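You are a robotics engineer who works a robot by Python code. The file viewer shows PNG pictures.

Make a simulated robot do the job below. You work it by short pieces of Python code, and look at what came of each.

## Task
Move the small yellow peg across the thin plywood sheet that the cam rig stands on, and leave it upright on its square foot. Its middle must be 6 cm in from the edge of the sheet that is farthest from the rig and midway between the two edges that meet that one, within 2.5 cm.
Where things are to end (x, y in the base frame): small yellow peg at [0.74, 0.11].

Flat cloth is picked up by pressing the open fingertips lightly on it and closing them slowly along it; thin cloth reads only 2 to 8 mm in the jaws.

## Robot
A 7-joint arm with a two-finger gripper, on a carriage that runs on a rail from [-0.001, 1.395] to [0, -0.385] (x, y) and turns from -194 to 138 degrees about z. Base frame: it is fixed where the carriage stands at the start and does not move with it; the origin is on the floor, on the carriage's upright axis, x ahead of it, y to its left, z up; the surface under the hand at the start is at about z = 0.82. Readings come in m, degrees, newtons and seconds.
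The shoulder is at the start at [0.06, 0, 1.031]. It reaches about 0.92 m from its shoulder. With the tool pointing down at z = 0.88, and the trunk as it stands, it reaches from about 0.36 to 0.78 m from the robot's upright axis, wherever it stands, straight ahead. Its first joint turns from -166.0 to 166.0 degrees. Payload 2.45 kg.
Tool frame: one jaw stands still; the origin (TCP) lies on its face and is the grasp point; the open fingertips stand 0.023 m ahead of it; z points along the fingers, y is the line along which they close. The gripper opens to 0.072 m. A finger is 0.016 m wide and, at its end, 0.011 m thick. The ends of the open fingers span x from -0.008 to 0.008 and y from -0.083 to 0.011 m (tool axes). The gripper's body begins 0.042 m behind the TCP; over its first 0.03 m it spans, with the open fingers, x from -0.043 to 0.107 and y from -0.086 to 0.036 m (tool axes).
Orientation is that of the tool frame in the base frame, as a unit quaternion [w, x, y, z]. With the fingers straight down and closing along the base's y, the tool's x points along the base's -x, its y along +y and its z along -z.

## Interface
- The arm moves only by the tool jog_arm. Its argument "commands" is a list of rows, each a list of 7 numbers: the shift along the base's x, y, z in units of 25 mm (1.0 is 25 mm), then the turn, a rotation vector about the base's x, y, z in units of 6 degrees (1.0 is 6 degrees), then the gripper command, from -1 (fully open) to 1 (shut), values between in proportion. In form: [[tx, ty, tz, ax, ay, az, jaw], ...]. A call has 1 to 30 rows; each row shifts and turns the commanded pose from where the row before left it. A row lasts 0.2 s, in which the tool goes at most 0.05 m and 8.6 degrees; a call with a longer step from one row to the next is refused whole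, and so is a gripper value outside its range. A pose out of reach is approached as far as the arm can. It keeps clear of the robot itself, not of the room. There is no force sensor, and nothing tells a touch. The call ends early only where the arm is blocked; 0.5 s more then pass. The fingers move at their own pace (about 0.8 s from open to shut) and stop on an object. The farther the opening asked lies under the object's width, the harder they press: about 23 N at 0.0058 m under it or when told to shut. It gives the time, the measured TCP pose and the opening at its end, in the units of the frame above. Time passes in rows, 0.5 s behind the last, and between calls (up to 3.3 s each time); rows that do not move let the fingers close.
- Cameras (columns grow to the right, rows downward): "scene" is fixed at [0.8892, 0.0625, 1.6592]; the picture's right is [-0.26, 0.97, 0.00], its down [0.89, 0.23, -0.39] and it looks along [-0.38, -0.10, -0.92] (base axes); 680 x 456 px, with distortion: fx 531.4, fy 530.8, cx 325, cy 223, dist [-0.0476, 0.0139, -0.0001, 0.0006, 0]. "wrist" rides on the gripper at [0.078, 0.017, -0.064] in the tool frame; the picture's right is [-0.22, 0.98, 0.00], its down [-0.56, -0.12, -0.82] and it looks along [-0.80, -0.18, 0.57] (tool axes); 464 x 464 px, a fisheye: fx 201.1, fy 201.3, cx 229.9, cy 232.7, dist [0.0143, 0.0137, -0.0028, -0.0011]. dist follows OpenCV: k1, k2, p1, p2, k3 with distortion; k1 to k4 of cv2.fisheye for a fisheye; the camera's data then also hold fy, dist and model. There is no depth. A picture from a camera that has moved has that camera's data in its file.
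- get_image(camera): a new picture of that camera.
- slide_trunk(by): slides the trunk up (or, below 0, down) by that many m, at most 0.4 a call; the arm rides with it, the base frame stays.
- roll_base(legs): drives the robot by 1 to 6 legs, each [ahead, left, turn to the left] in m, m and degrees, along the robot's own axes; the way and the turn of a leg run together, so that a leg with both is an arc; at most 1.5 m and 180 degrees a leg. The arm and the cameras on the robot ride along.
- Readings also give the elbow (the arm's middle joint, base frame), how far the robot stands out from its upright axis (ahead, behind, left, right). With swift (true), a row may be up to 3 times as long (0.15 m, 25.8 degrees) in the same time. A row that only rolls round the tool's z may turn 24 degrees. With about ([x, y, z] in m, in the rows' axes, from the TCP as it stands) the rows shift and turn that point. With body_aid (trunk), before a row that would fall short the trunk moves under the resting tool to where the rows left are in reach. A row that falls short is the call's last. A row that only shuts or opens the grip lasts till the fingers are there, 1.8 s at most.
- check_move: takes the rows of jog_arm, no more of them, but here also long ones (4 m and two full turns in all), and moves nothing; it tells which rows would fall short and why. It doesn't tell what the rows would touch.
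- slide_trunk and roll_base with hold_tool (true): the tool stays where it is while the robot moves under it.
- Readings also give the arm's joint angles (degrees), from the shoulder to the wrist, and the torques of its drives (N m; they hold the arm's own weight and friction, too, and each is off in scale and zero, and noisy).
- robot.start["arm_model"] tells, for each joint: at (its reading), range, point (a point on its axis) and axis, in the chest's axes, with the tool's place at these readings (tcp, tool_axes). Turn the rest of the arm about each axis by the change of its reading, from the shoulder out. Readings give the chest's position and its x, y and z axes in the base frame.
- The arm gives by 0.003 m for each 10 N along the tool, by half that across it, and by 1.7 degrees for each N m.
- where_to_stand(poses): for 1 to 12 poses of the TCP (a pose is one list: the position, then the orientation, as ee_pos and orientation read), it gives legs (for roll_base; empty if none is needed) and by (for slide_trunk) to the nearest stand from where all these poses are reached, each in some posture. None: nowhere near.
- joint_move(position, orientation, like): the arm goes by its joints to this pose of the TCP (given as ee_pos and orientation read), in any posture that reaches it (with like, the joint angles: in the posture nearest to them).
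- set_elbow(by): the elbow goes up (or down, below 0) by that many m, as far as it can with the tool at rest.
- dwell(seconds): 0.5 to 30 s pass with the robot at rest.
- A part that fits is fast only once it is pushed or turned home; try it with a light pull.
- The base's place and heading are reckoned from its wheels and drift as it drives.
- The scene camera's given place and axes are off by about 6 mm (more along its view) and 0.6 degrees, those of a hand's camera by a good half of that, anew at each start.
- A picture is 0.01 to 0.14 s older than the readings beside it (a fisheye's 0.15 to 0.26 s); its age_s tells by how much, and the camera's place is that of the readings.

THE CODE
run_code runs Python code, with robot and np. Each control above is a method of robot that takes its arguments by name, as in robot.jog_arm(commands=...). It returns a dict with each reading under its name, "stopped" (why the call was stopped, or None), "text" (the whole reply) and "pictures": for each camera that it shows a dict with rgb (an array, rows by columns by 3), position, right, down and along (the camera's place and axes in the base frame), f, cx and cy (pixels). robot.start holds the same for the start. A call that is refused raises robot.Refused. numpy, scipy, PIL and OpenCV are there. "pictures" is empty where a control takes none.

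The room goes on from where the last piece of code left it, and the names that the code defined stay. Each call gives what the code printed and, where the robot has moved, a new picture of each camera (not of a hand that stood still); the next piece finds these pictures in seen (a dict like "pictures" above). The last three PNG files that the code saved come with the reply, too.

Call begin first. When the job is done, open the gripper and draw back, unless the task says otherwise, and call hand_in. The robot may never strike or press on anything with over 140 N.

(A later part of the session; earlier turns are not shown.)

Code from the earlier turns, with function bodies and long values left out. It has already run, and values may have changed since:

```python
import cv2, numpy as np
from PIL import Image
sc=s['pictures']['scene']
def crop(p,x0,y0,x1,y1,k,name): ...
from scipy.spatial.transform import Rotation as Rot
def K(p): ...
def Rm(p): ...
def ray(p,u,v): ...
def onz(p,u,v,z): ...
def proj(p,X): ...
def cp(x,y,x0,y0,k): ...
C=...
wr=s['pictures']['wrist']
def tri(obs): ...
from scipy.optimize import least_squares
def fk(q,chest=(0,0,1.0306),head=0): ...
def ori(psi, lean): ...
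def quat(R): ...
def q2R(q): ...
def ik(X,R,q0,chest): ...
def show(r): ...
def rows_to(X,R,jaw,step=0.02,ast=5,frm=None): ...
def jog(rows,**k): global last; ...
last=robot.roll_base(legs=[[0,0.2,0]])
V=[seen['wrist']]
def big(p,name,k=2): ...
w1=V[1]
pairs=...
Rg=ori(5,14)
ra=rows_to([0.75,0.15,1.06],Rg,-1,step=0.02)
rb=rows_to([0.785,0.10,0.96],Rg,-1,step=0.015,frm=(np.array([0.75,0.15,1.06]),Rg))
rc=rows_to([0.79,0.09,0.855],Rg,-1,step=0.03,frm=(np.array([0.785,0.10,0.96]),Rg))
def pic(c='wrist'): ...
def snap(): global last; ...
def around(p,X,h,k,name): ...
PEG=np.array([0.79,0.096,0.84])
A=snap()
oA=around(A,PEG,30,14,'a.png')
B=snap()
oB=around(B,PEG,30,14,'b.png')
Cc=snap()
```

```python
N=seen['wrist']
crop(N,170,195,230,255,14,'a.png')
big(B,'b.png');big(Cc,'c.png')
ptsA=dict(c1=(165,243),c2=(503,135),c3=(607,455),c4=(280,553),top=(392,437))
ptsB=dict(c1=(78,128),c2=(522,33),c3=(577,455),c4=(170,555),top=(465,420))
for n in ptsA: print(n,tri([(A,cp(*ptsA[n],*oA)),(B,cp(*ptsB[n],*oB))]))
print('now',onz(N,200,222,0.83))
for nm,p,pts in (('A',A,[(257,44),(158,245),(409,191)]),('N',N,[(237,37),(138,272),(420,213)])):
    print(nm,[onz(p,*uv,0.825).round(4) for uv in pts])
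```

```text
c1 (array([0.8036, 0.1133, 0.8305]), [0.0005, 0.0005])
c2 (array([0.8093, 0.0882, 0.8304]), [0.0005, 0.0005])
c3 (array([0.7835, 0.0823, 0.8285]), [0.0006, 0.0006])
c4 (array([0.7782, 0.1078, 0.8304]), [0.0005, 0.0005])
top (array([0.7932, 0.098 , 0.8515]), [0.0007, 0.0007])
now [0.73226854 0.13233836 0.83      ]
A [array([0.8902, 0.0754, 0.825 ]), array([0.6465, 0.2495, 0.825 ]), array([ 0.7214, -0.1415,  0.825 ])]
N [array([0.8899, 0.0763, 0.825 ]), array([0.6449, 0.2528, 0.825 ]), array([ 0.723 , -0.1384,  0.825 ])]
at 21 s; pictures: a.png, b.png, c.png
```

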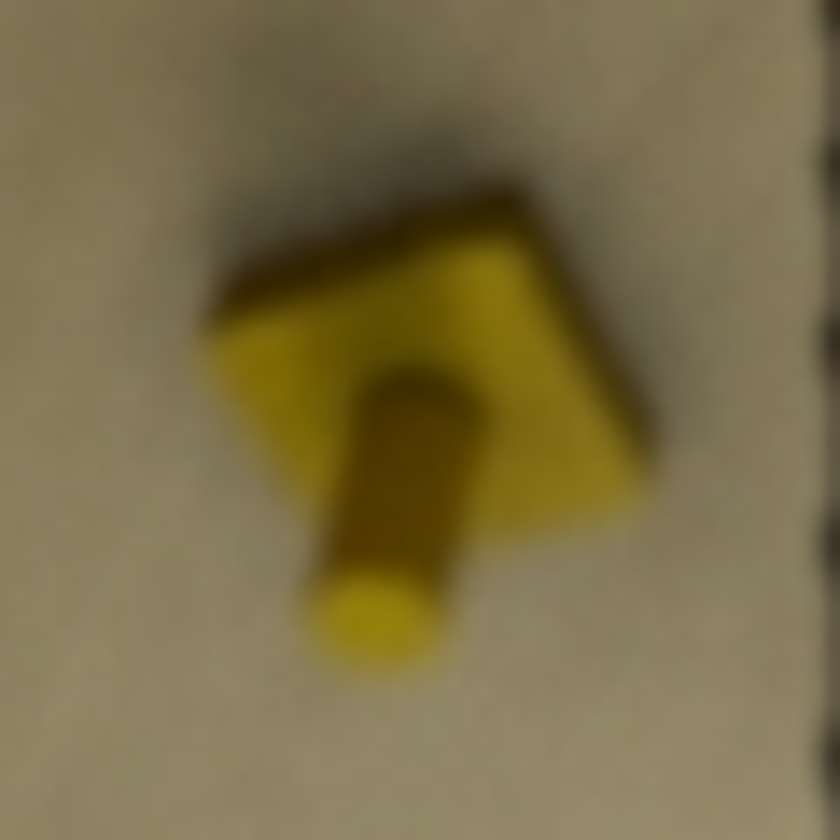

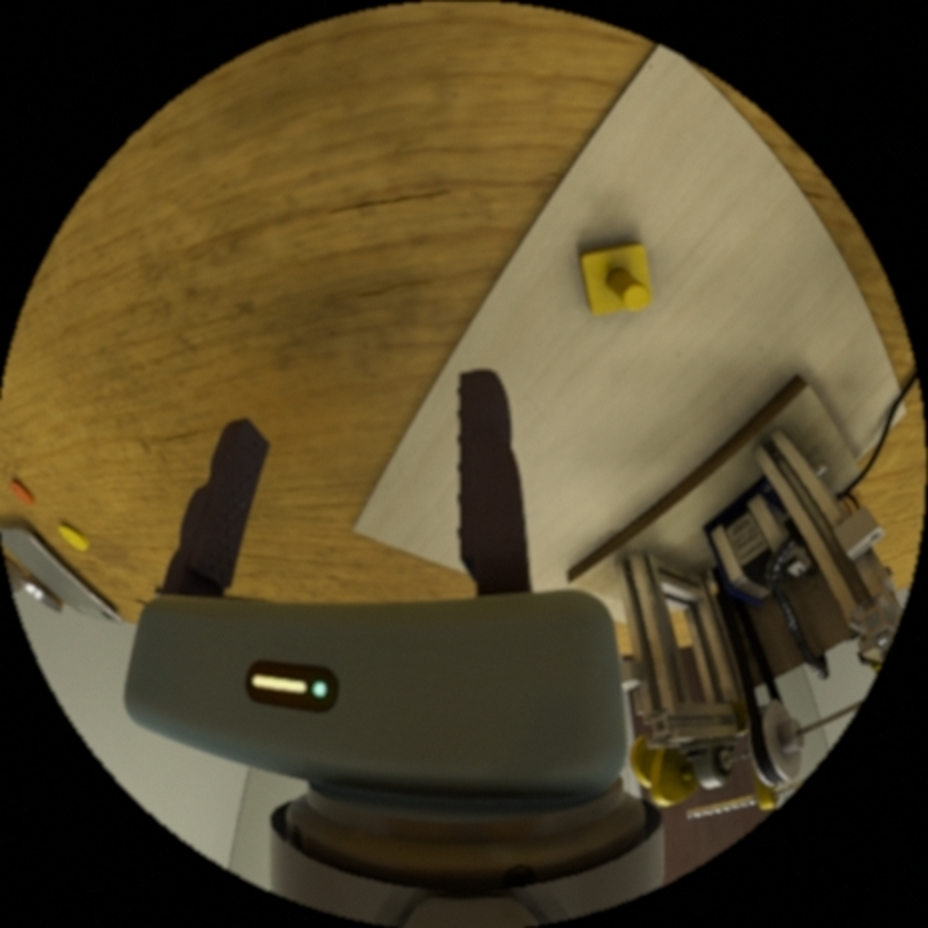

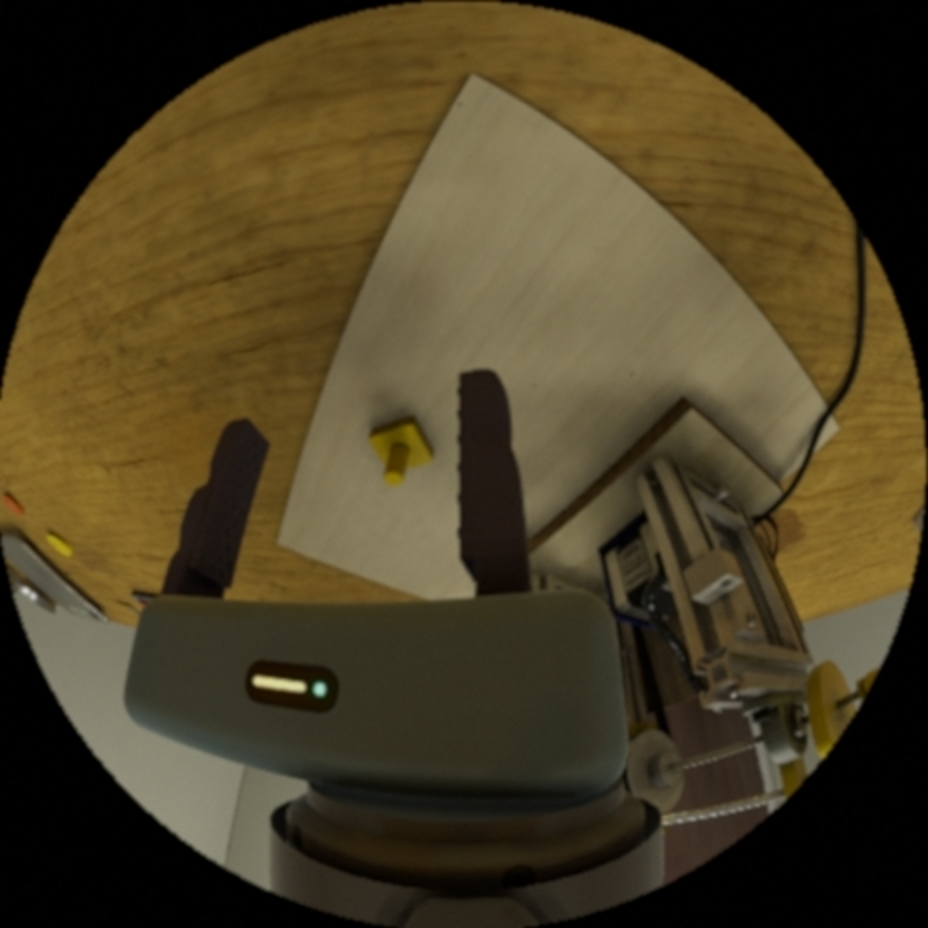

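```python
Rg=ori(5,0)
rr=rows_to([0.74,0.15,0.925],Rg,-1,step=0.01,ast=2.5)
print(robot.check_move(commands=rr)['text'])
jog(rr)
PEG=np.array([0.732,0.132,0.835])
D=snap();oD=around(D,PEG,30,14,'a.png')
oN=(170,195,14)
```

```text
every row is in reach
None pos [0.7401, 0.1502, 0.9238] q [-0.001, 0.999, 0.044, 0.001] w 0.072 J [-10.2, 63.9, -37.0, 54.4, 10.9, 83.8, 129.9] elbow [0.4373, 0.2434, 1.1831] chest [-0.0003, 0.1971, 1.0302] base [-0.0015, 0.1984, 0.1] T [0.21, -20.62, -3.41, -3.59, 0.1, 0.17, -0.18]
a.png origin 222 113 k 14
at 24 s; pictures: scene, wrist, a.png
```

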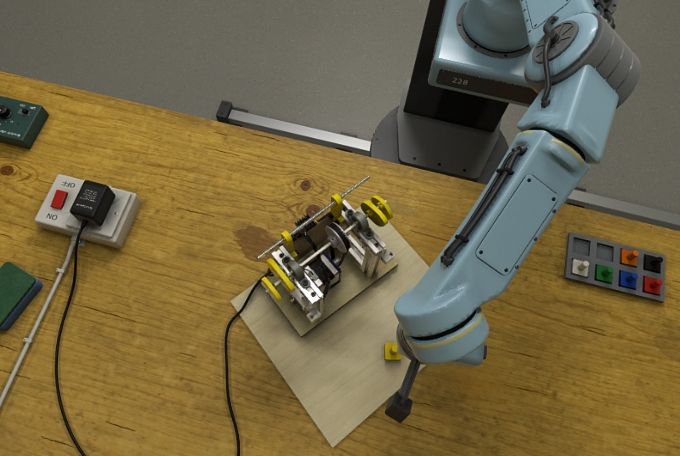

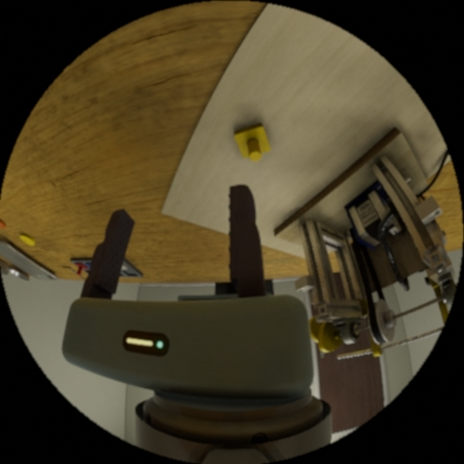

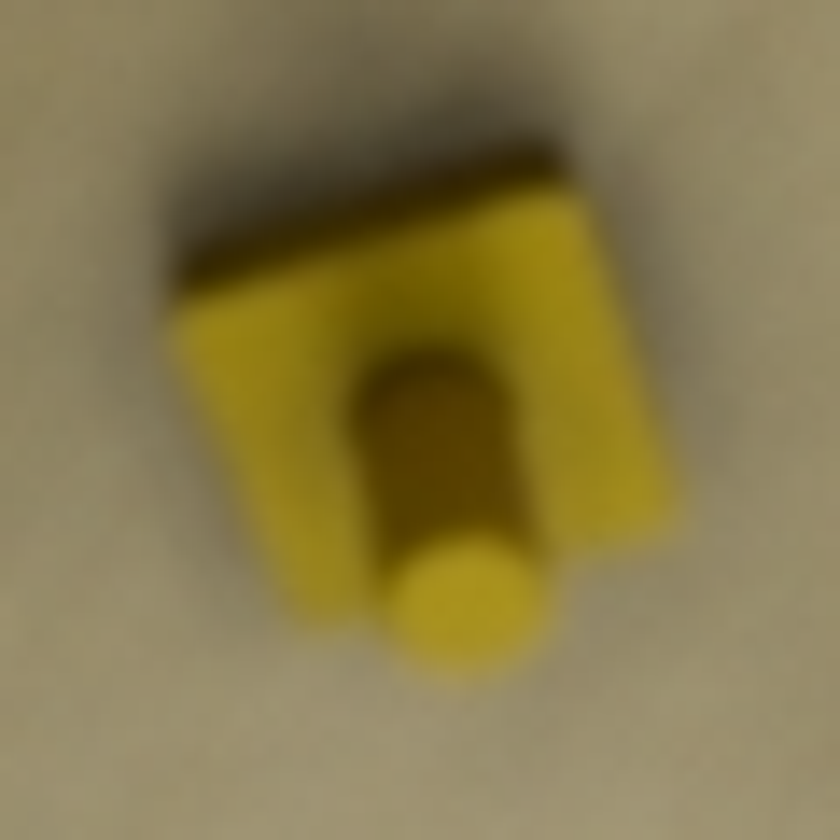

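```python
ptsN=dict(c1=(197,338),c2=(520,228),c3=(660,492),top=(378,622))
ptsD=dict(c1=(160,318),c2=(575,178),c3=(692,525),top=(468,605))
for n in ptsN: print(n,tri([(N,cp(*ptsN[n],*oN)),(D,cp(*ptsD[n],*oD))]))
for n in ('c1','c2','c3'): print(n,onz(D,*cp(*ptsD[n],*oD),0.830).round(4))
print('c4',onz(D,*cp(300,640,*oD),0.830).round(4),'top',onz(D,*cp(*ptsD['top'],*oD),0.8515).round(4))
print('stem dia',np.linalg.norm(onz(D,*cp(385,610,*oD),0.8515)-onz(D,*cp(552,595,*oD),0.8515)))
print('scene',onz(seen['scene'],392.5,351.5,0.83))
def overlay(p,pts,box,k,name):
    x0,y0,x1,y1=box
    im=np.array(Image.fromarray(p['rgb'][y0:y1,x0:x1]).resize(((x1-x0)*k,(y1-y0)*k),Image.BICUBIC))
    im=(255*(im/255.)**0.6).astype(np.uint8)
    for X in pts:
        u,v=proj(p,X); cv2.circle(im,(int((u-x0+.5)*k),int((v-y0+.5)*k)),3,(255,0,0),-1)
    Image.fromarray(im).save(name)
T=lambda p,x:p['tcp']+p['R']@np.array(x)
tip=[[x,y,z] for x in(-.008,.008) for y in (0,.011) for z in (.023,)]+[[x,0,z] for x in(-.008,.008) for z in (0,.01)]
overlay(D,[T(D,x) for x in tip],(200,165,280,245),11,'a.png')
print([proj(D,T(D,x)).round(1) for x in tip])
overlay(D,[T(D,[x,y,.023]) for x in(-.008,.008) for y in (-.072,-.083)],(80,190,160,270),11,'b.png')
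```

```text
c1 (array([0.7404, 0.1471, 0.833 ]), [0.0, 0.0])
c2 (array([0.7467, 0.1221, 0.8321]), [0.0001, 0.0001])
c3 (array([0.7235, 0.116 , 0.8339]), [0.0004, 0.0004])
top (array([0.7324, 0.1314, 0.8553]), [0.0, 0.0])
c1 [0.7388 0.1472 0.83  ]
c2 [0.7458 0.1219 0.83  ]
c3 [0.7206 0.1152 0.83  ]
c4 [0.714  0.1411 0.83  ] top [0.7298 0.1312 0.8515]
stem dia 0.009418767327918744
scene [0.72747289 0.12747774 0.83      ]
[array([231.8, 200.7]), array([249.7, 198. ]), array([225.6, 181.1]), array([245.3, 177.8]), array([232. , 231.6]), array([231.9, 217.2]), array([224.9, 212.5]), array([225.3, 197.6])]
at 24 s; pictures: a.png, b.png
```

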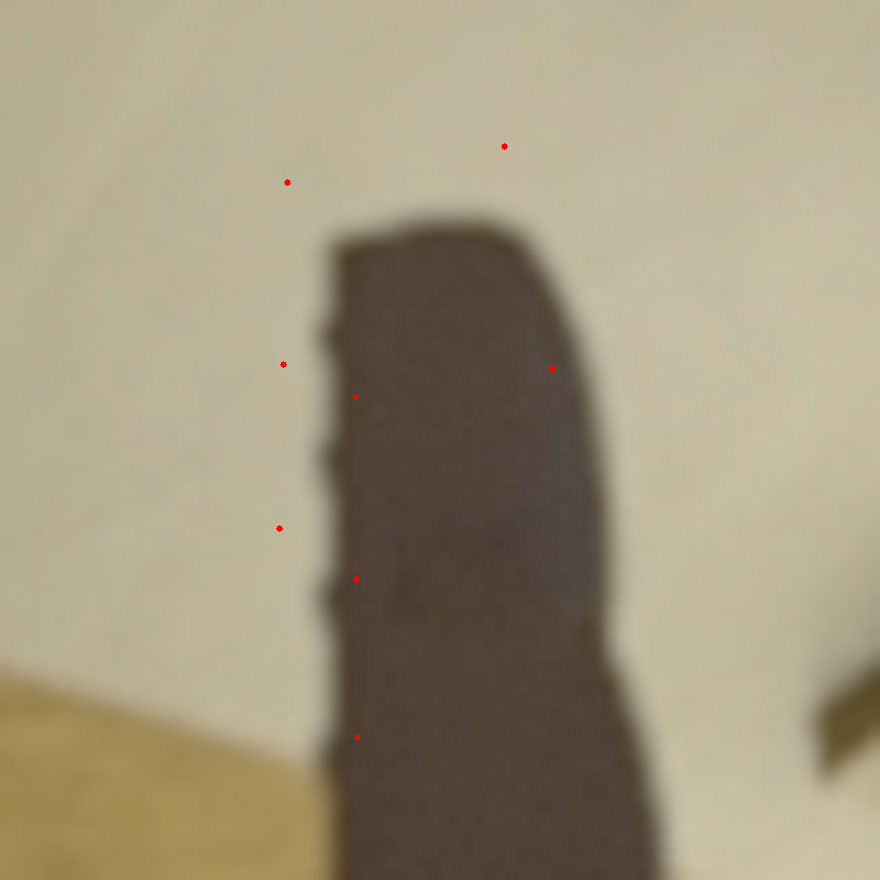

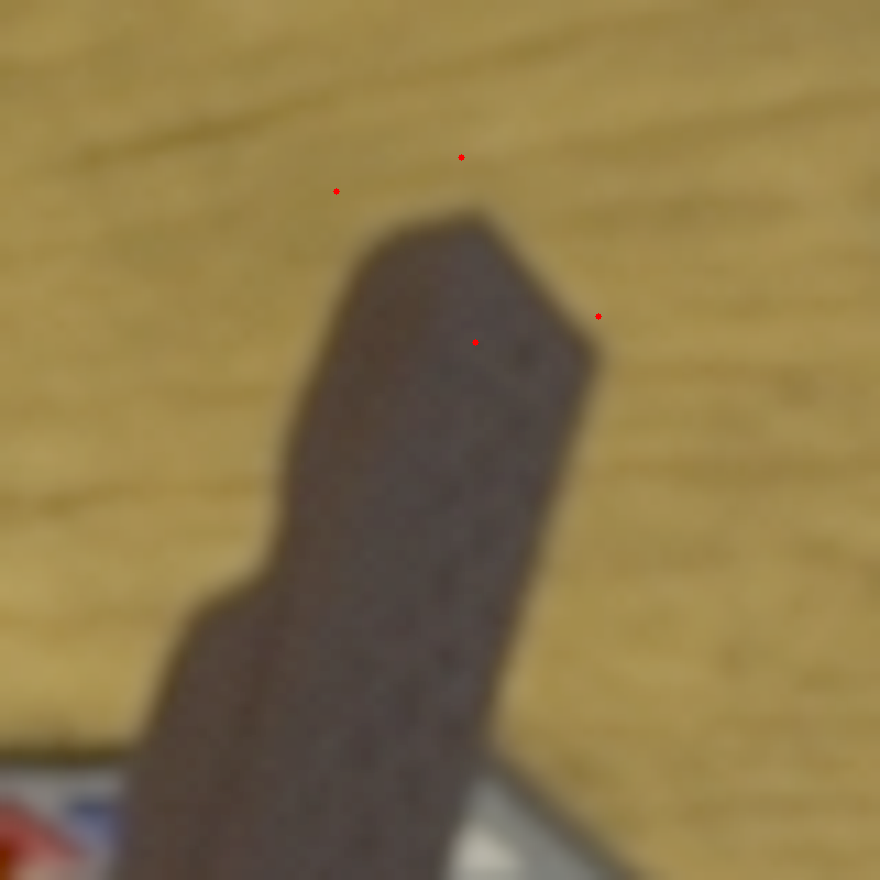

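```python
obs=[]
for n in ptsA: obs+= [('o'+n,A,cp(*ptsA[n],*oA)),('o'+n,B,cp(*ptsB[n],*oB))]
for n in ptsN: obs+= [('n'+n,N,cp(*ptsN[n],*oN)),('n'+n,D,cp(*ptsD[n],*oD))]
Va=V[3]
h=lambda x,y:cp(x,y,0,0,2)
obs+=[('B',w1,cp(755,796,50,45,5)),('R',w1,cp(1005,289,50,45,5)),('T',w1,cp(306,77,50,45,5)),('otop',w1,cp(729,690,50,45,5)),
('T',wr,cp(648,48,294,140,6)),('L',wr,cp(63,577,294,140,6)),('R',wr,cp(866,362,294,140,6)),
('B',Va,h(559,61)),('R',Va,h(378,379)),('L',Va,h(794,289)),('otop',Va,h(543,190)),
('B',A,(257,44)),('R',A,(158,245)),('L',A,(409,191)),
('B',B,h(659,43)),('R',B,h(353,530)),('B',Cc,h(472,73)),('R',Cc,h(277,543)),('L',Cc,h(839,428)),('R',D,(161,212))]
names=sorted(set(o[0] for o in obs))
X0=np.array([tri([(p,uv) for m,p,uv in obs if m==n])[0] for n in names])
def fix(p,c):
    R=Rm(p);R2=R@Rot.from_rotvec(c[3:6]).as_matrix();q=dict(p);q['position']=p['position']+R@c[:3];q['right'],q['down'],q['along']=R2.T;return q
fing=[([.008,0,.023],cp(330,238,200,165,11)),([.008,-.072,.023],cp(478,208,80,190,11)),([-.008,-.072,.023],cp(606,355,80,190,11))]
def res(x):
    c=x[:6];X=x[6:].reshape(-1,3);r=[c[:3]/0.003,c[3:]/np.radians(0.35)]
    for n,p,uv in obs: r.append((proj(fix(p,c),X[names.index(n)])-uv)/0.7)
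    for t,uv in fing: r.append((proj(fix(D,c),T(D,t))-uv)/1.5)
    return np.concatenate(r)
sol=least_squares(res,np.r_[np.zeros(6),X0.ravel()],x_scale=0.001,loss='soft_l1')
cal=sol.x[:6];print(cal[:3].round(4),np.degrees(cal[3:]).round(2),np.abs(sol.fun).max(),np.sqrt(np.mean(sol.fun**2)),sol.fun[-6:].round(1))
P=dict(zip(names,sol.x[6:].reshape(-1,3)))
for n in names: print(n,P[n].round(4))
m=(P['B']+P['R'])/2; m2=(P['L']+P['T'])/2; n_=(m2-m)/np.linalg.norm(m2-m); print('target by sheet',m+0.06*n_)
```

```text
[-0.0012 -0.0024 -0.001 ] [-0.07  0.04  0.45] 2.372664924090527 0.7192303383106518 [-1.5 -0.5  0.1 -0.3  0.7  0.2]
B [0.8932 0.0761 0.8203]
L [ 0.7216 -0.1404  0.8242]
R [0.6494 0.2513 0.8228]
T [0.4874 0.0359 0.822 ]
nc1 [0.7432 0.1473 0.833 ]
nc2 [0.7493 0.1225 0.8319]
nc3 [0.7263 0.1165 0.8342]
ntop [0.7352 0.1319 0.8553]
oc1 [0.8057 0.1134 0.829 ]
oc2 [0.8112 0.0881 0.8292]
oc3 [0.7854 0.0823 0.8274]
oc4 [0.7802 0.1079 0.8292]
otop [0.7957 0.0984 0.8509]
target by sheet [0.73463718 0.11620321 0.8219055 ]
at 24 s; pictures: none, as the robot has not moved
```

```python
ty=Rg[:,1]
stem=np.array([0.734,0.132,0])
jog(rows_to(stem+ty*0.012+[0,0,0.888],Rg,0.0,step=0.006))
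E=snap();print(last['ee_pos'],last['gripper_width']);oE=around(E,[0.734,0.132,0.84],35,12,'a.png')
```

```text
None pos [0.7363, 0.1196, 0.8883] q [-0.001, 0.999, 0.044, 0.001] w 0.036 J [-7.7, 66.0, -36.0, 56.2, 13.4, 79.2, 128.2] elbow [0.4429, 0.2243, 1.1694] chest [-0.0005, 0.1972, 1.0302] base [-0.0015, 0.1985, 0.1] T [-0.39, -20.24, -3.33, -3.61, 0.23, 0.01, -0.13]
[0.7364, 0.1197, 0.8879] 0.036
a.png origin 178 133 k 12
at 26 s; pictures: scene, wrist, a.png
```

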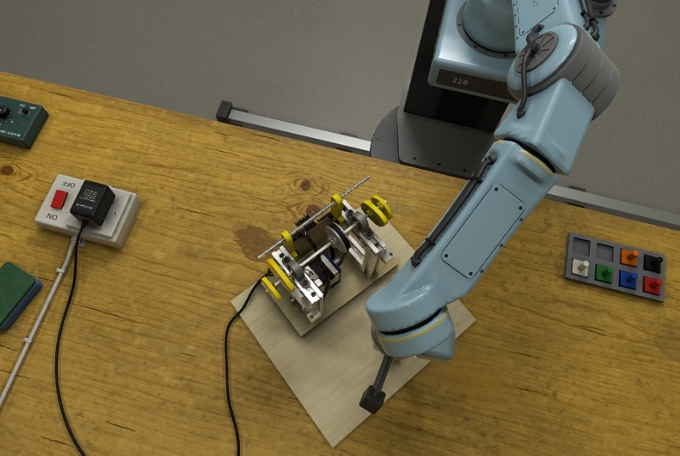

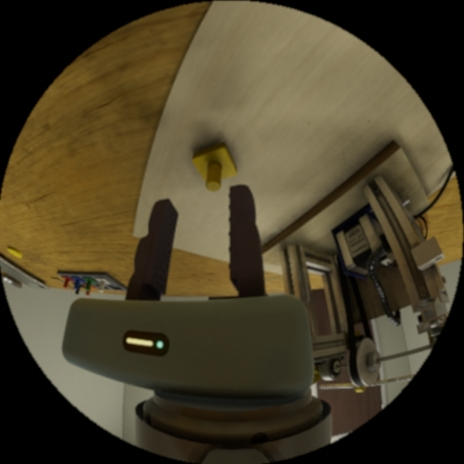

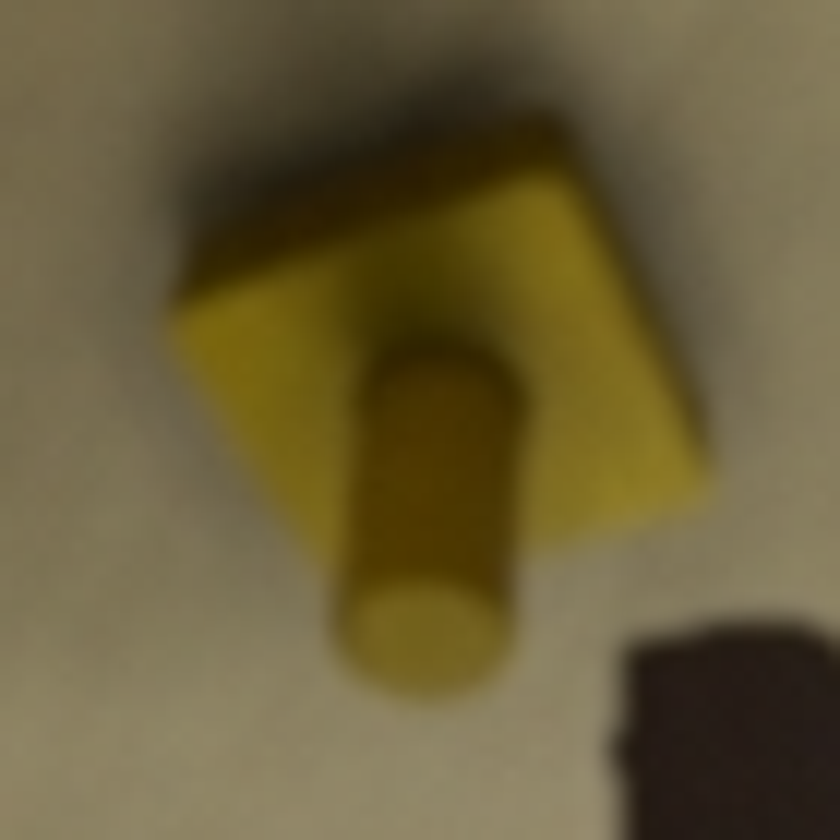

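```python
ptsE=dict(c1=(162,318),c2=(555,165),c3=(722,495),top=(423,638))
for n in ptsE: obs.append(('n'+n,E,cp(*ptsE[n],*oE)))
sol=least_squares(res,sol.x,x_scale=0.001,loss='soft_l1')
cal=sol.x[:6];print(cal[:3].round(4),np.degrees(cal[3:]).round(2),np.abs(sol.fun).max())
P=dict(zip(names,sol.x[6:].reshape(-1,3)))
for n in names: print(n,P[n].round(4))
for n in ptsE: print(n,tri([(fix(D,cal),cp(*ptsD[n],*oD)),(fix(E,cal),cp(*ptsE[n],*oE))]))
for z in (0.850,0.852,0.855):
    X=onz(fix(E,cal),*cp(*ptsE['top'],*oE),z);print(X.round(4),(E['R'].T@(X-E['tcp'])).round(4))
```

```text
[-0.001  -0.0025 -0.0018] [-0.18  0.    0.48] 2.3800720351678706
B [0.8934 0.0758 0.8209]
L [ 0.7217 -0.1404  0.825 ]
R [0.6495 0.2513 0.8234]
T [0.4874 0.0362 0.8225]
nc1 [0.7434 0.1469 0.8336]
nc2 [0.7498 0.1225 0.8333]
nc3 [0.7268 0.1163 0.8356]
ntop [0.7358 0.1316 0.8563]
oc1 [0.8059 0.1132 0.8296]
oc2 [0.8114 0.0879 0.8298]
oc3 [0.7856 0.0821 0.828 ]
oc4 [0.7804 0.1077 0.8298]
otop [0.796  0.0982 0.8514]
c1 (array([0.7432, 0.1469, 0.8333]), [0.0001, 0.0001])
c2 (array([0.7511, 0.1225, 0.8361]), [0.0001, 0.0001])
c3 (array([0.7269, 0.1162, 0.836 ]), [0.0001, 0.0001])
top (array([0.7357, 0.1316, 0.8563]), [0.0001, 0.0001])
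[0.7302 0.133  0.85  ] [-0.0051 -0.0137  0.0379]
[0.7319 0.1325 0.852 ] [-0.0034 -0.0131  0.0359]
[0.7345 0.1318 0.855 ] [-0.0009 -0.0122  0.0329]
at 26 s; pictures: none, as the robot has not moved
```

```python
stem=np.array([0.734,0.132,0])
jog(rows_to(stem+ty*0.009+[0,0,0.8625],Rg,0.0,step=0.004))
F_=snap();print(last['ee_pos'],last['gripper_width']);oF=around(F_,[0.734,0.132,0.84],40,11,'a.png')
```

```text
None pos [0.7352, 0.1232, 0.8636] q [-0.001, 0.999, 0.044, -0.003] w 0.036 J [-7.8, 68.0, -35.6, 56.6, 14.7, 76.9, 128.9] elbow [0.4456, 0.2297, 1.1547] chest [-0.0004, 0.1971, 1.0302] base [-0.0015, 0.1984, 0.1] T [-0.14, -20.86, -3.66, -3.53, 0.22, 0.06, -0.15]
[0.7352, 0.1233, 0.8639] 0.036
a.png origin 174 152 k 11
at 29 s; pictures: scene, wrist, a.png
```

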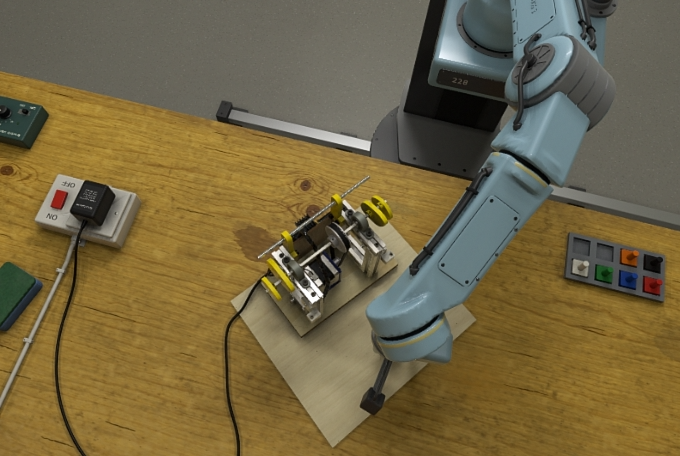

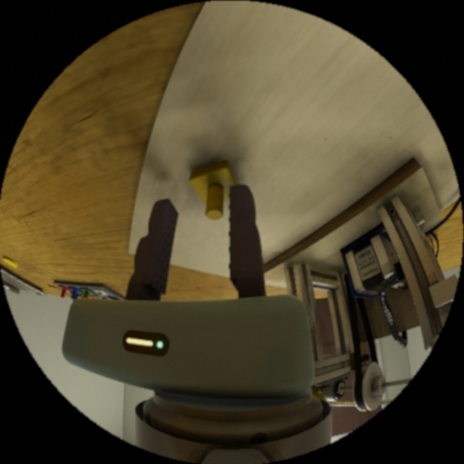

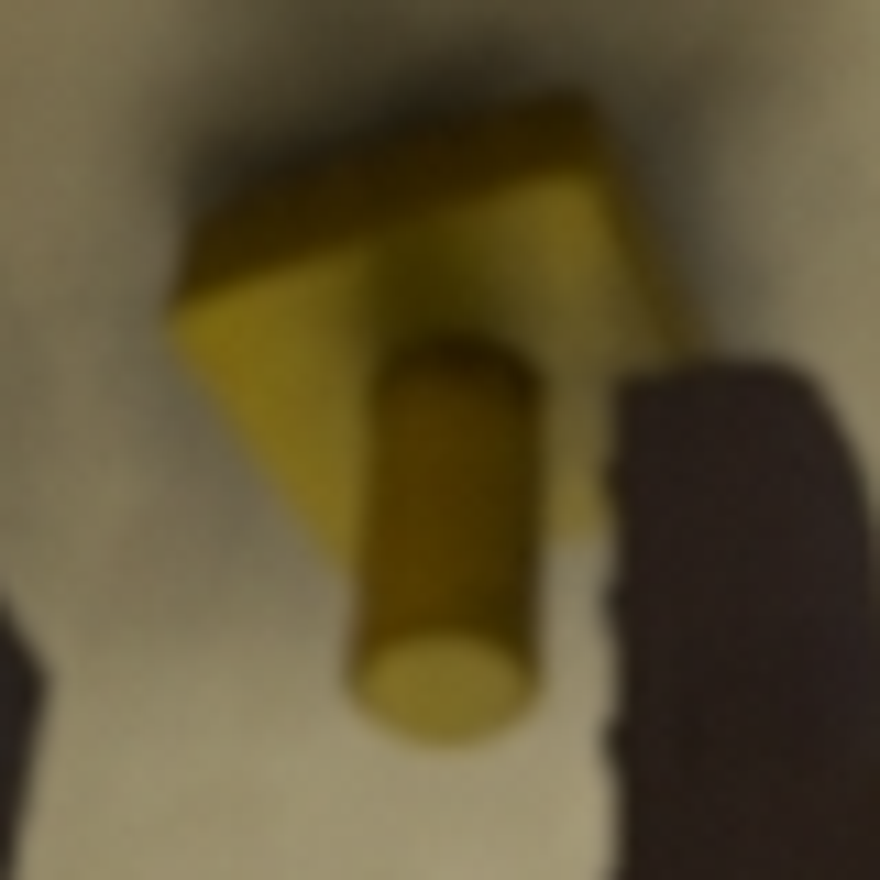

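```python
ptsF=dict(c1=(160,322),c2=(598,168),top=(445,690))
for n in ptsF:
    X,e=tri([(fix(D,cal),cp(*ptsD[n],*oD)),(fix(E,cal),cp(*ptsE[n],*oE)),(fix(F_,cal),cp(*ptsF[n],*oF))]);print(n,X,e,(F_['R'].T@(X-F_['tcp'])).round(4))
    X,e=tri([(fix(E,cal),cp(*ptsE[n],*oE)),(fix(F_,cal),cp(*ptsF[n],*oF))]);print(n,X,e,(F_['R'].T@(X-F_['tcp'])).round(4))
for z in (0.852,0.855):
    print(np.linalg.norm(onz(fix(F_,cal),*cp(345,690,*oF),z)-onz(fix(F_,cal),*cp(545,690,*oF),z)))
```

```text
c1 [0.7438 0.1468 0.8344] [0.0002, 0.0003, 0.0002] [ 0.0108 -0.0226  0.0295]
c1 [0.7445 0.1463 0.8356] [0.0002, 0.0002] [ 0.0115 -0.022   0.0283]
c2 [0.7508 0.1224 0.8355] [0.0002, 0.0002, 0.0003] [0.0156 0.0023 0.0283]
c2 [0.7506 0.1224 0.8353] [0.0002, 0.0002] [0.0154 0.0023 0.0285]
top [0.7355 0.1317 0.8559] [0.0001, 0.0002, 0.0003] [ 0.0011 -0.0083  0.008 ]
top [0.7337 0.1322 0.8541] [0.0002, 0.0002] [-0.0007 -0.009   0.0098]
0.010339391617864862
0.009914303022313069
at 29 s; pictures: none, as the robot has not moved
```

```python
d=-ty*0.0025+[0,0,-0.002]
jog([[*map(float,d/2/0.025),0,0,0,0.0]]*2+[[0,0,0,0,0,0,0.0]])
jog([[0,0,0,0,0,0,j] for j in (0.25,0.45,0.58,0.68,0.78,0.88,0.88,0.88)])
G=snap();print(last['ee_pos'],last['gripper_width']);oG=around(G,[0.734,0.132,0.84],40,11,'a.png')
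zg=last['ee_pos'][2]; pg=np.array(last['ee_pos'])
```

```text
None pos [0.7332, 0.1247, 0.8617] q [-0.001, 0.999, 0.044, -0.003] w 0.036 J [-8.1, 68.0, -35.6, 57.1, 15.0, 76.4, 129.1] elbow [0.4469, 0.2334, 1.1542] chest [-0.0004, 0.1971, 1.0302] base [-0.0015, 0.1984, 0.1] T [-0.49, -20.17, -3.58, -3.4, 0.19, 0.06, -0.13]
None pos [0.7331, 0.1249, 0.8617] q [0.004, 0.999, 0.044, -0.001] w 0.0089 J [-8.4, 68.0, -35.8, 57.4, 15.0, 76.0, 129.4] elbow [0.4481, 0.2353, 1.1544] chest [-0.0004, 0.1972, 1.0302] base [-0.0015, 0.1985, 0.1] T [-0.09, -20.47, -3.83, -3.53, 0.13, 0.09, -0.16]
[0.7331, 0.1249, 0.8617] 0.0089
a.png origin 181 154 k 11
at 32 s; pictures: scene, wrist, a.png
```

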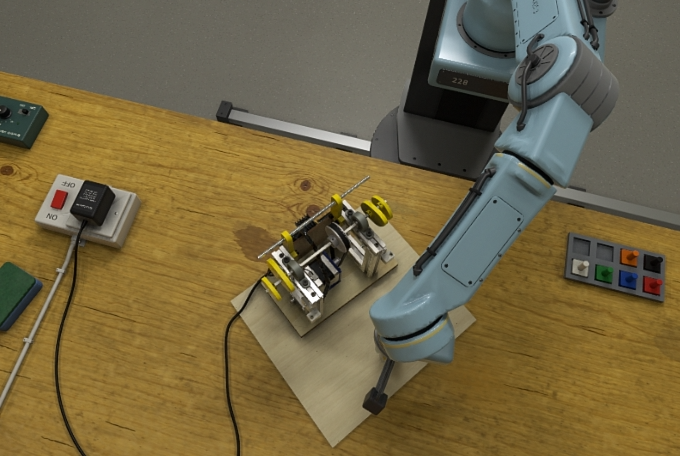

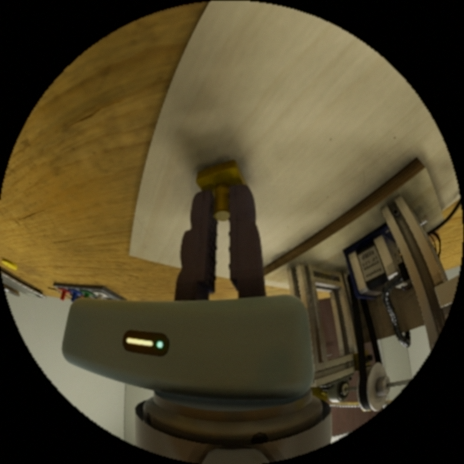

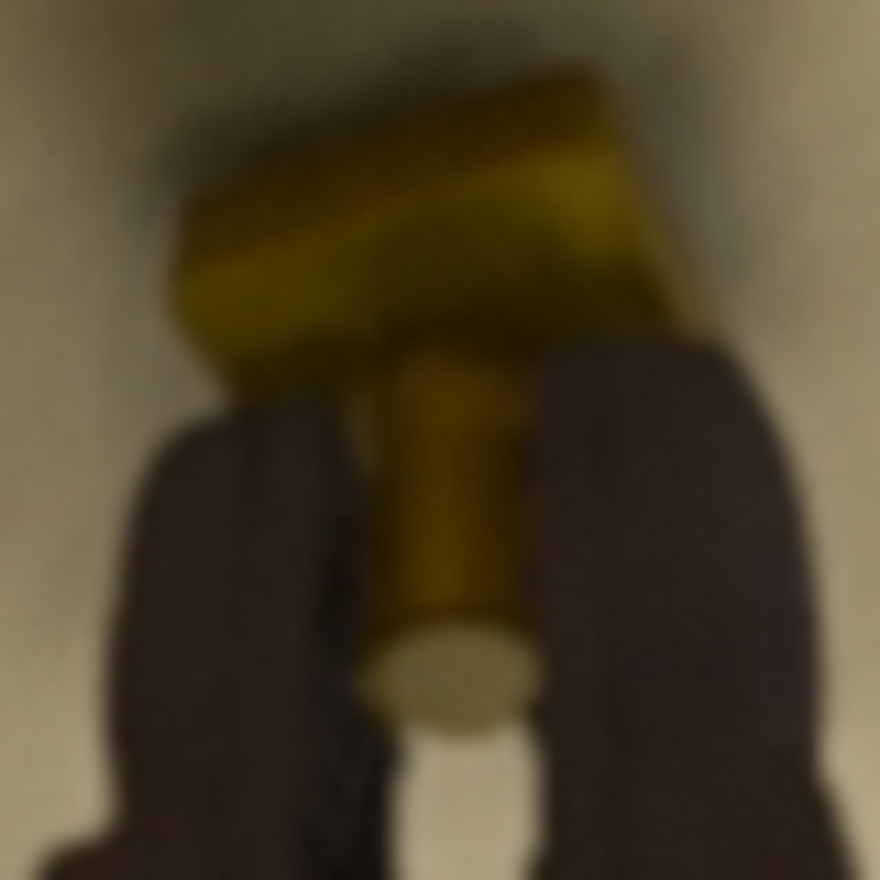

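```python
J=0.88
jog(rows_to(pg+[0,0,0.02],None,J,step=0.004))
off=G['R']@np.array([0.0015,-0.005,0])
goal=np.array([0.737,0.113,zg])-np.r_[off[:2],0]
print(goal)
jog(rows_to(goal+[0,0,0.02],None,J,step=0.004))
H=snap();print(last['ee_pos'],last['gripper_width']);crop(H,181,154,261,234,11,'a.png')
```

```text
None pos [0.7346, 0.1278, 0.8816] q [0.003, 0.999, 0.044, -0.001] w 0.0089 J [-8.7, 66.4, -36.3, 57.2, 13.8, 78.1, 129.1] elbow [0.4451, 0.2351, 1.168] chest [-0.0005, 0.1972, 1.0302] base [-0.0015, 0.1985, 0.1] T [-0.23, -20.28, -3.75, -3.75, 0.05, 0.15, -0.17]
[0.73594543 0.10788766 0.8617    ]
None pos [0.7338, 0.1063, 0.8808] q [0.004, 0.999, 0.044, -0.001] w 0.0089 J [-6.6, 66.9, -36.1, 55.8, 13.3, 78.8, 127.5] elbow [0.4472, 0.2201, 1.1591] chest [-0.0004, 0.1971, 1.0302] base [-0.0015, 0.1985, 0.1] T [-0.07, -20.62, -3.67, -3.56, 0.18, 0.08, -0.18]
[0.7338, 0.1064, 0.8809] 0.0089
at 36 s; pictures: scene, wrist, a.png
```

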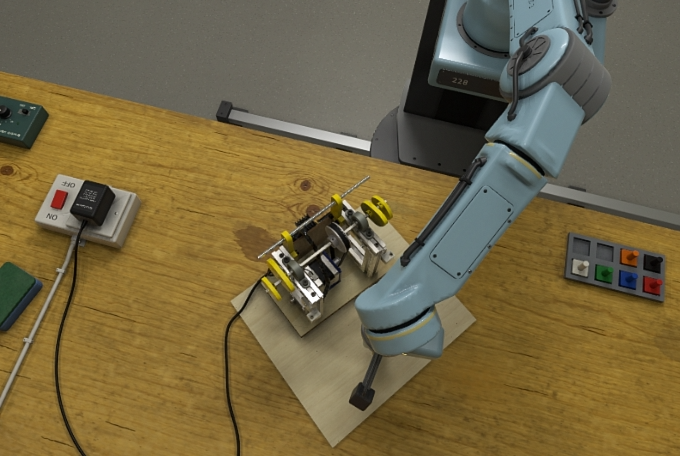

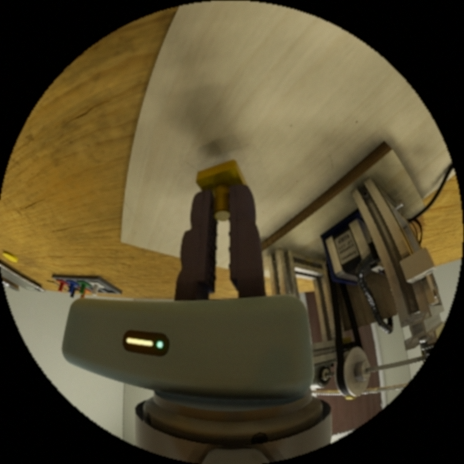

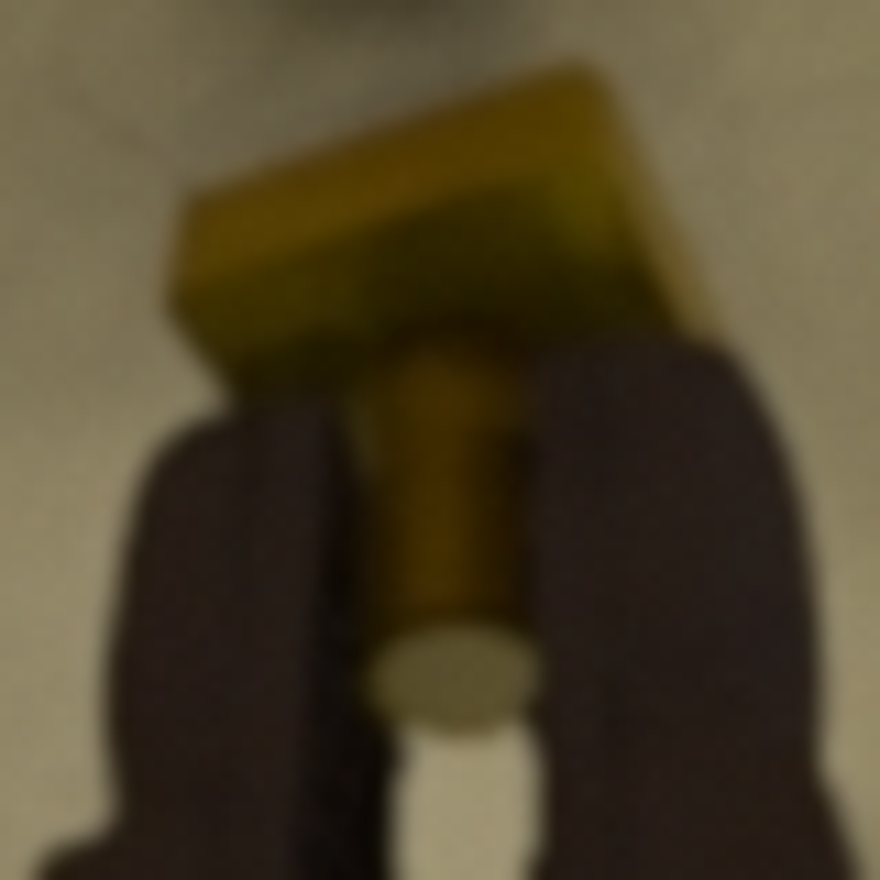

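```python
jog(rows_to(goal+[0,0,0.004],None,J,step=0.003))
jog(rows_to(np.r_[last['ee_pos'][:2],zg-0.0005],None,J,step=0.0012))
I=snap();print(last['ee_pos'],last['gripper_width']);crop(I,181,154,261,234,11,'a.png')
```

```text
None pos [0.7382, 0.1092, 0.8654] q [0.004, 0.999, 0.043, -0.001] w 0.0089 J [-6.5, 68.5, -35.9, 55.0, 14.1, 77.8, 128.2] elbow [0.4505, 0.2174, 1.1501] chest [-0.0005, 0.1971, 1.0302] base [-0.0015, 0.1985, 0.1] T [-0.94, -21.07, -3.45, -3.57, 0.24, 0.09, -0.16]
None pos [0.7381, 0.1074, 0.8607] q [0.004, 0.999, 0.044, -0.001] w 0.0089 J [-6.4, 68.8, -35.8, 54.9, 14.3, 77.5, 128.2] elbow [0.4506, 0.2199, 1.147] chest [-0.0004, 0.1971, 1.0302] base [-0.0015, 0.1985, 0.1] T [0.16, -20.52, -3.64, -3.81, 0.21, 0.06, -0.16]
[0.7381, 0.1074, 0.8608] 0.0089
at 39 s; pictures: scene, wrist, a.png
```

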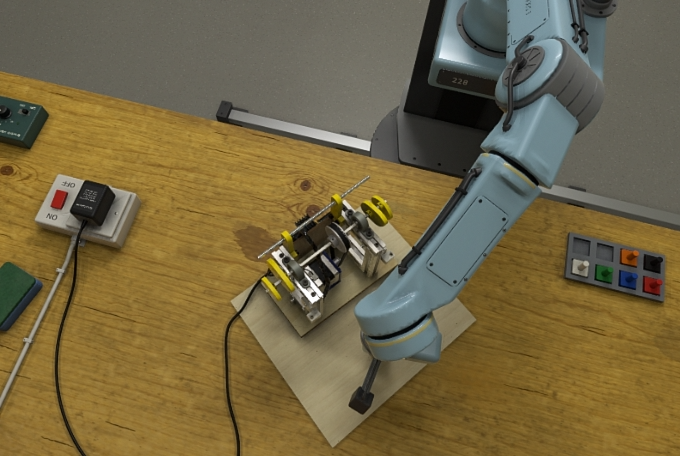

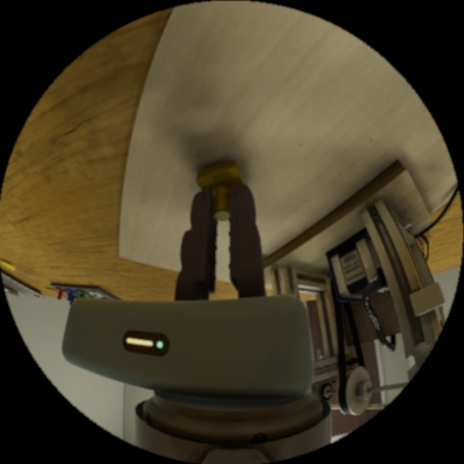

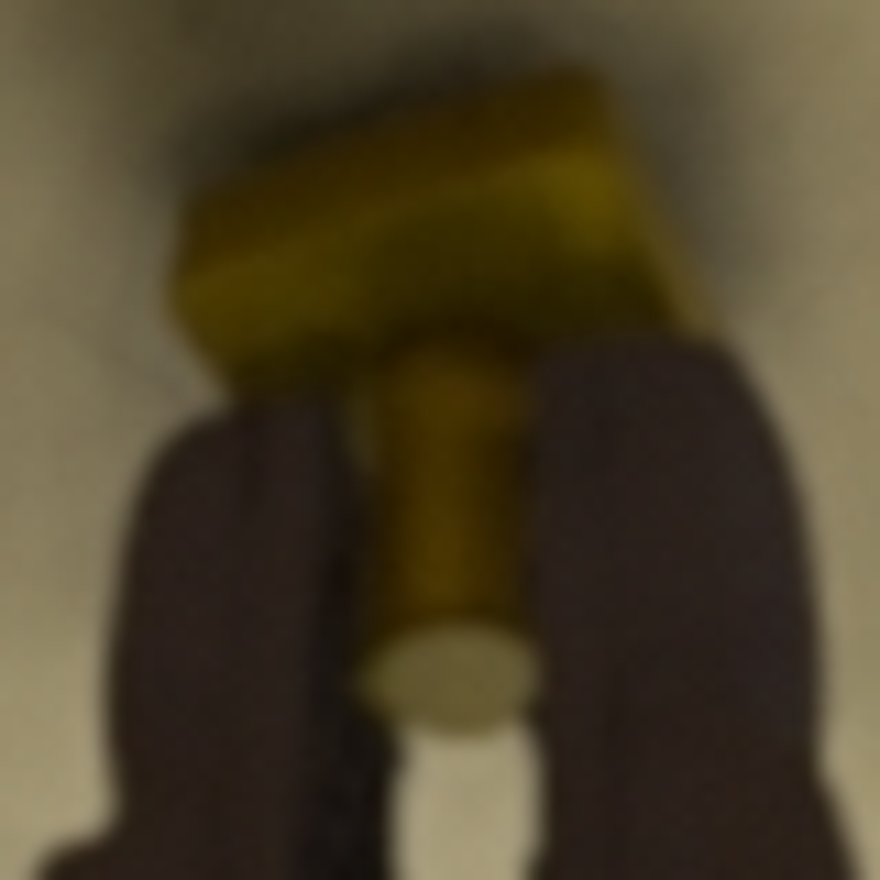

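```python
jog([[0,0,0,0,0,0,j] for j in (0.75,0.62,0.45,0.25,0.0,0.0)])
d=ty*0.005
jog([[*map(float,d/3/0.025),0,0,0,0.0]]*3)
K1=snap();crop(K1,171,154,251,234,11,'a.png')
jog(rows_to(np.r_[last['ee_pos'][:2],0.93],None,0.0,step=0.007))
K2=snap();oK=around(K2,[0.738,0.112,0.84],30,14,'b.png')
```

```text
None pos [0.7381, 0.1074, 0.8608] q [0.004, 0.999, 0.044, -0.001] w 0.0354 J [-6.4, 68.8, -35.8, 54.9, 14.3, 77.5, 128.2] elbow [0.4506, 0.2199, 1.147] chest [-0.0004, 0.1972, 1.0302] base [-0.0015, 0.1985, 0.1] T [-0.18, -20.65, -3.7, -3.39, 0.15, 0.1, -0.13]
None pos [0.7378, 0.1026, 0.8603] q [0.004, 0.999, 0.044, -0.001] w 0.0354 J [-5.9, 69.0, -35.8, 54.4, 14.2, 77.7, 127.9] elbow [0.4505, 0.2168, 1.1478] chest [-0.0003, 0.1971, 1.0302] base [-0.0015, 0.1984, 0.1] T [-0.42, -20.51, -3.53, -3.72, 0.15, 0.1, -0.16]
None pos [0.7387, 0.1014, 0.9315] q [0.004, 0.999, 0.044, -0.001] w 0.0354 J [-5.8, 64.3, -37.2, 51.9, 9.2, 86.2, 126.0] elbow [0.4371, 0.2163, 1.1816] chest [-0.0003, 0.1972, 1.0302] base [-0.0015, 0.1984, 0.1] T [-0.16, -20.3, -3.35, -3.96, 0.19, 0.15, -0.1]
b.png origin 187 106 k 14
at 46 s; pictures: scene, wrist, a.png, b.png
```

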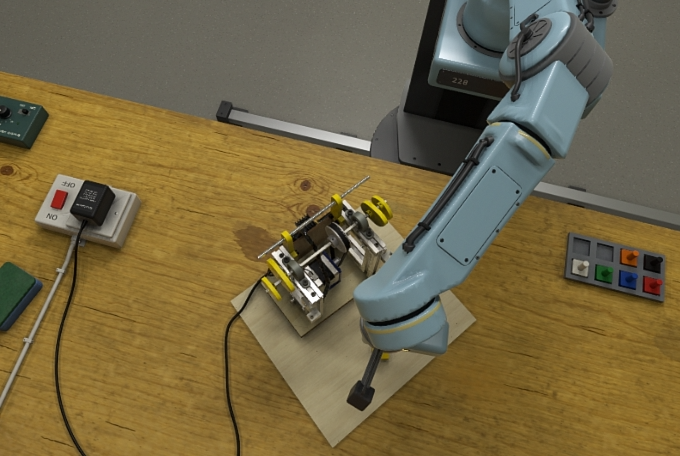

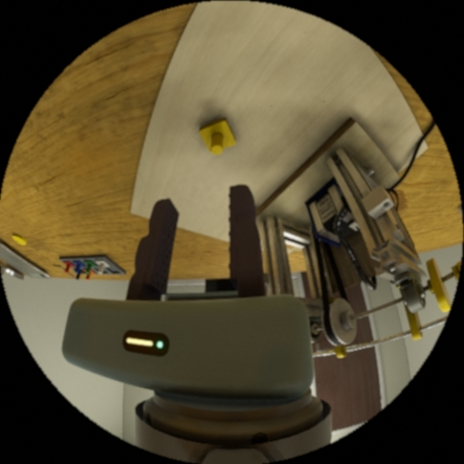

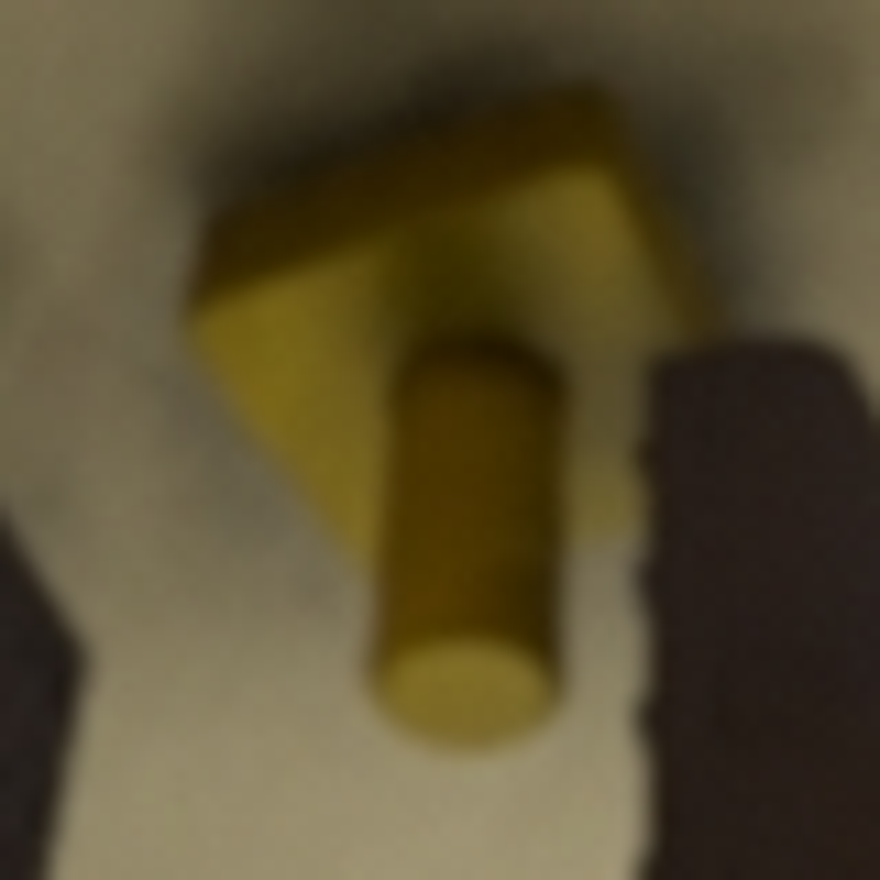

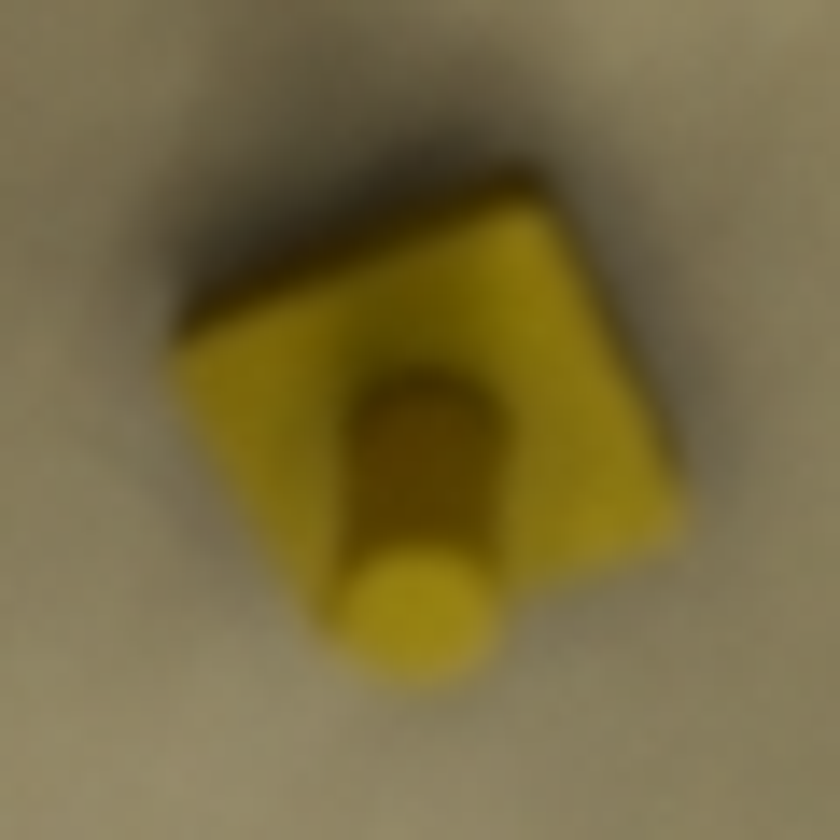

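```python
print('wrist estimate',onz(fix(K2,cal),*cp(420,615,*oK),0.854))
jog(rows_to([0.71,0.20,1.02],None,-1,step=0.015))
jog(rows_to([0.60,0.27,1.12],None,-1,step=0.02))
last=robot.dwell(seconds=5)
S=pic('scene')
crop(S,210,150,500,456,4,'a.png')
hsv=cv2.cvtColor(S['rgb'],cv2.COLOR_RGB2HSV)
mk=np.zeros(hsv.shape[:2],bool);mk[325:405,340:420]=True
mk&=(hsv[...,1]>170)&(hsv[...,0]>21)&(hsv[...,0]<32)&(hsv[...,2]>100)
n,lab,st,cen=cv2.connectedComponentsWithStats(mk.astype(np.uint8));i=1+np.argmax(st[1:,4]);print(st[i],cen[i])
Xp=onz(S,*cen[i],0.832);print('scene estimate',Xp)
e=(C['R']-C['B']);e/=np.linalg.norm(e);nn=np.array([-e[1],e[0],0]);mm=(C['R']+C['B'])/2
print('in from far edge',(Xp-mm)@nn,'off the midline',(Xp-mm)@e)
diff=np.abs(S['rgb'].astype(int)-sc['rgb'].astype(int)).max(2)
Image.fromarray(np.clip(diff*3,0,255).astype(np.uint8)).resize((1360,912)).save('b.png')
```

```text
wrist estimate [0.73647397 0.11236192 0.854     ]
None pos [0.7104, 0.1996, 1.0204] q [0.004, 0.999, 0.044, -0.001] w 0.0717 J [-17.4, 53.9, -40.1, 59.5, 4.7, 91.2, 130.8] elbow [0.3982, 0.2777, 1.2463] chest [-0.0003, 0.1971, 1.0302] base [-0.0015, 0.1984, 0.1] T [-0.6, -18.91, -3.78, -3.88, 0.13, 0.19, -0.13]
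None pos [0.5975, 0.2702, 1.12] q [0.004, 0.999, 0.044, 0.0] w 0.0717 J [-35.6, 34.3, -46.1, 80.9, -2.1, 89.5, 137.1] elbow [0.2767, 0.3221, 1.3492] chest [-0.0006, 0.1972, 1.0302] base [-0.0015, 0.1984, 0.1] T [-0.04, -13.97, -3.51, -4.34, 0.09, 0.1, -0.13]
[372 343  17  16 244] [379.5942623  350.45491803]
scene estimate [0.73133921 0.10774155 0.832     ]
in from far edge 0.06132295069553538 off the midline -0.004295986443390983
at 55 s; pictures: scene, wrist, a.png, b.png
```

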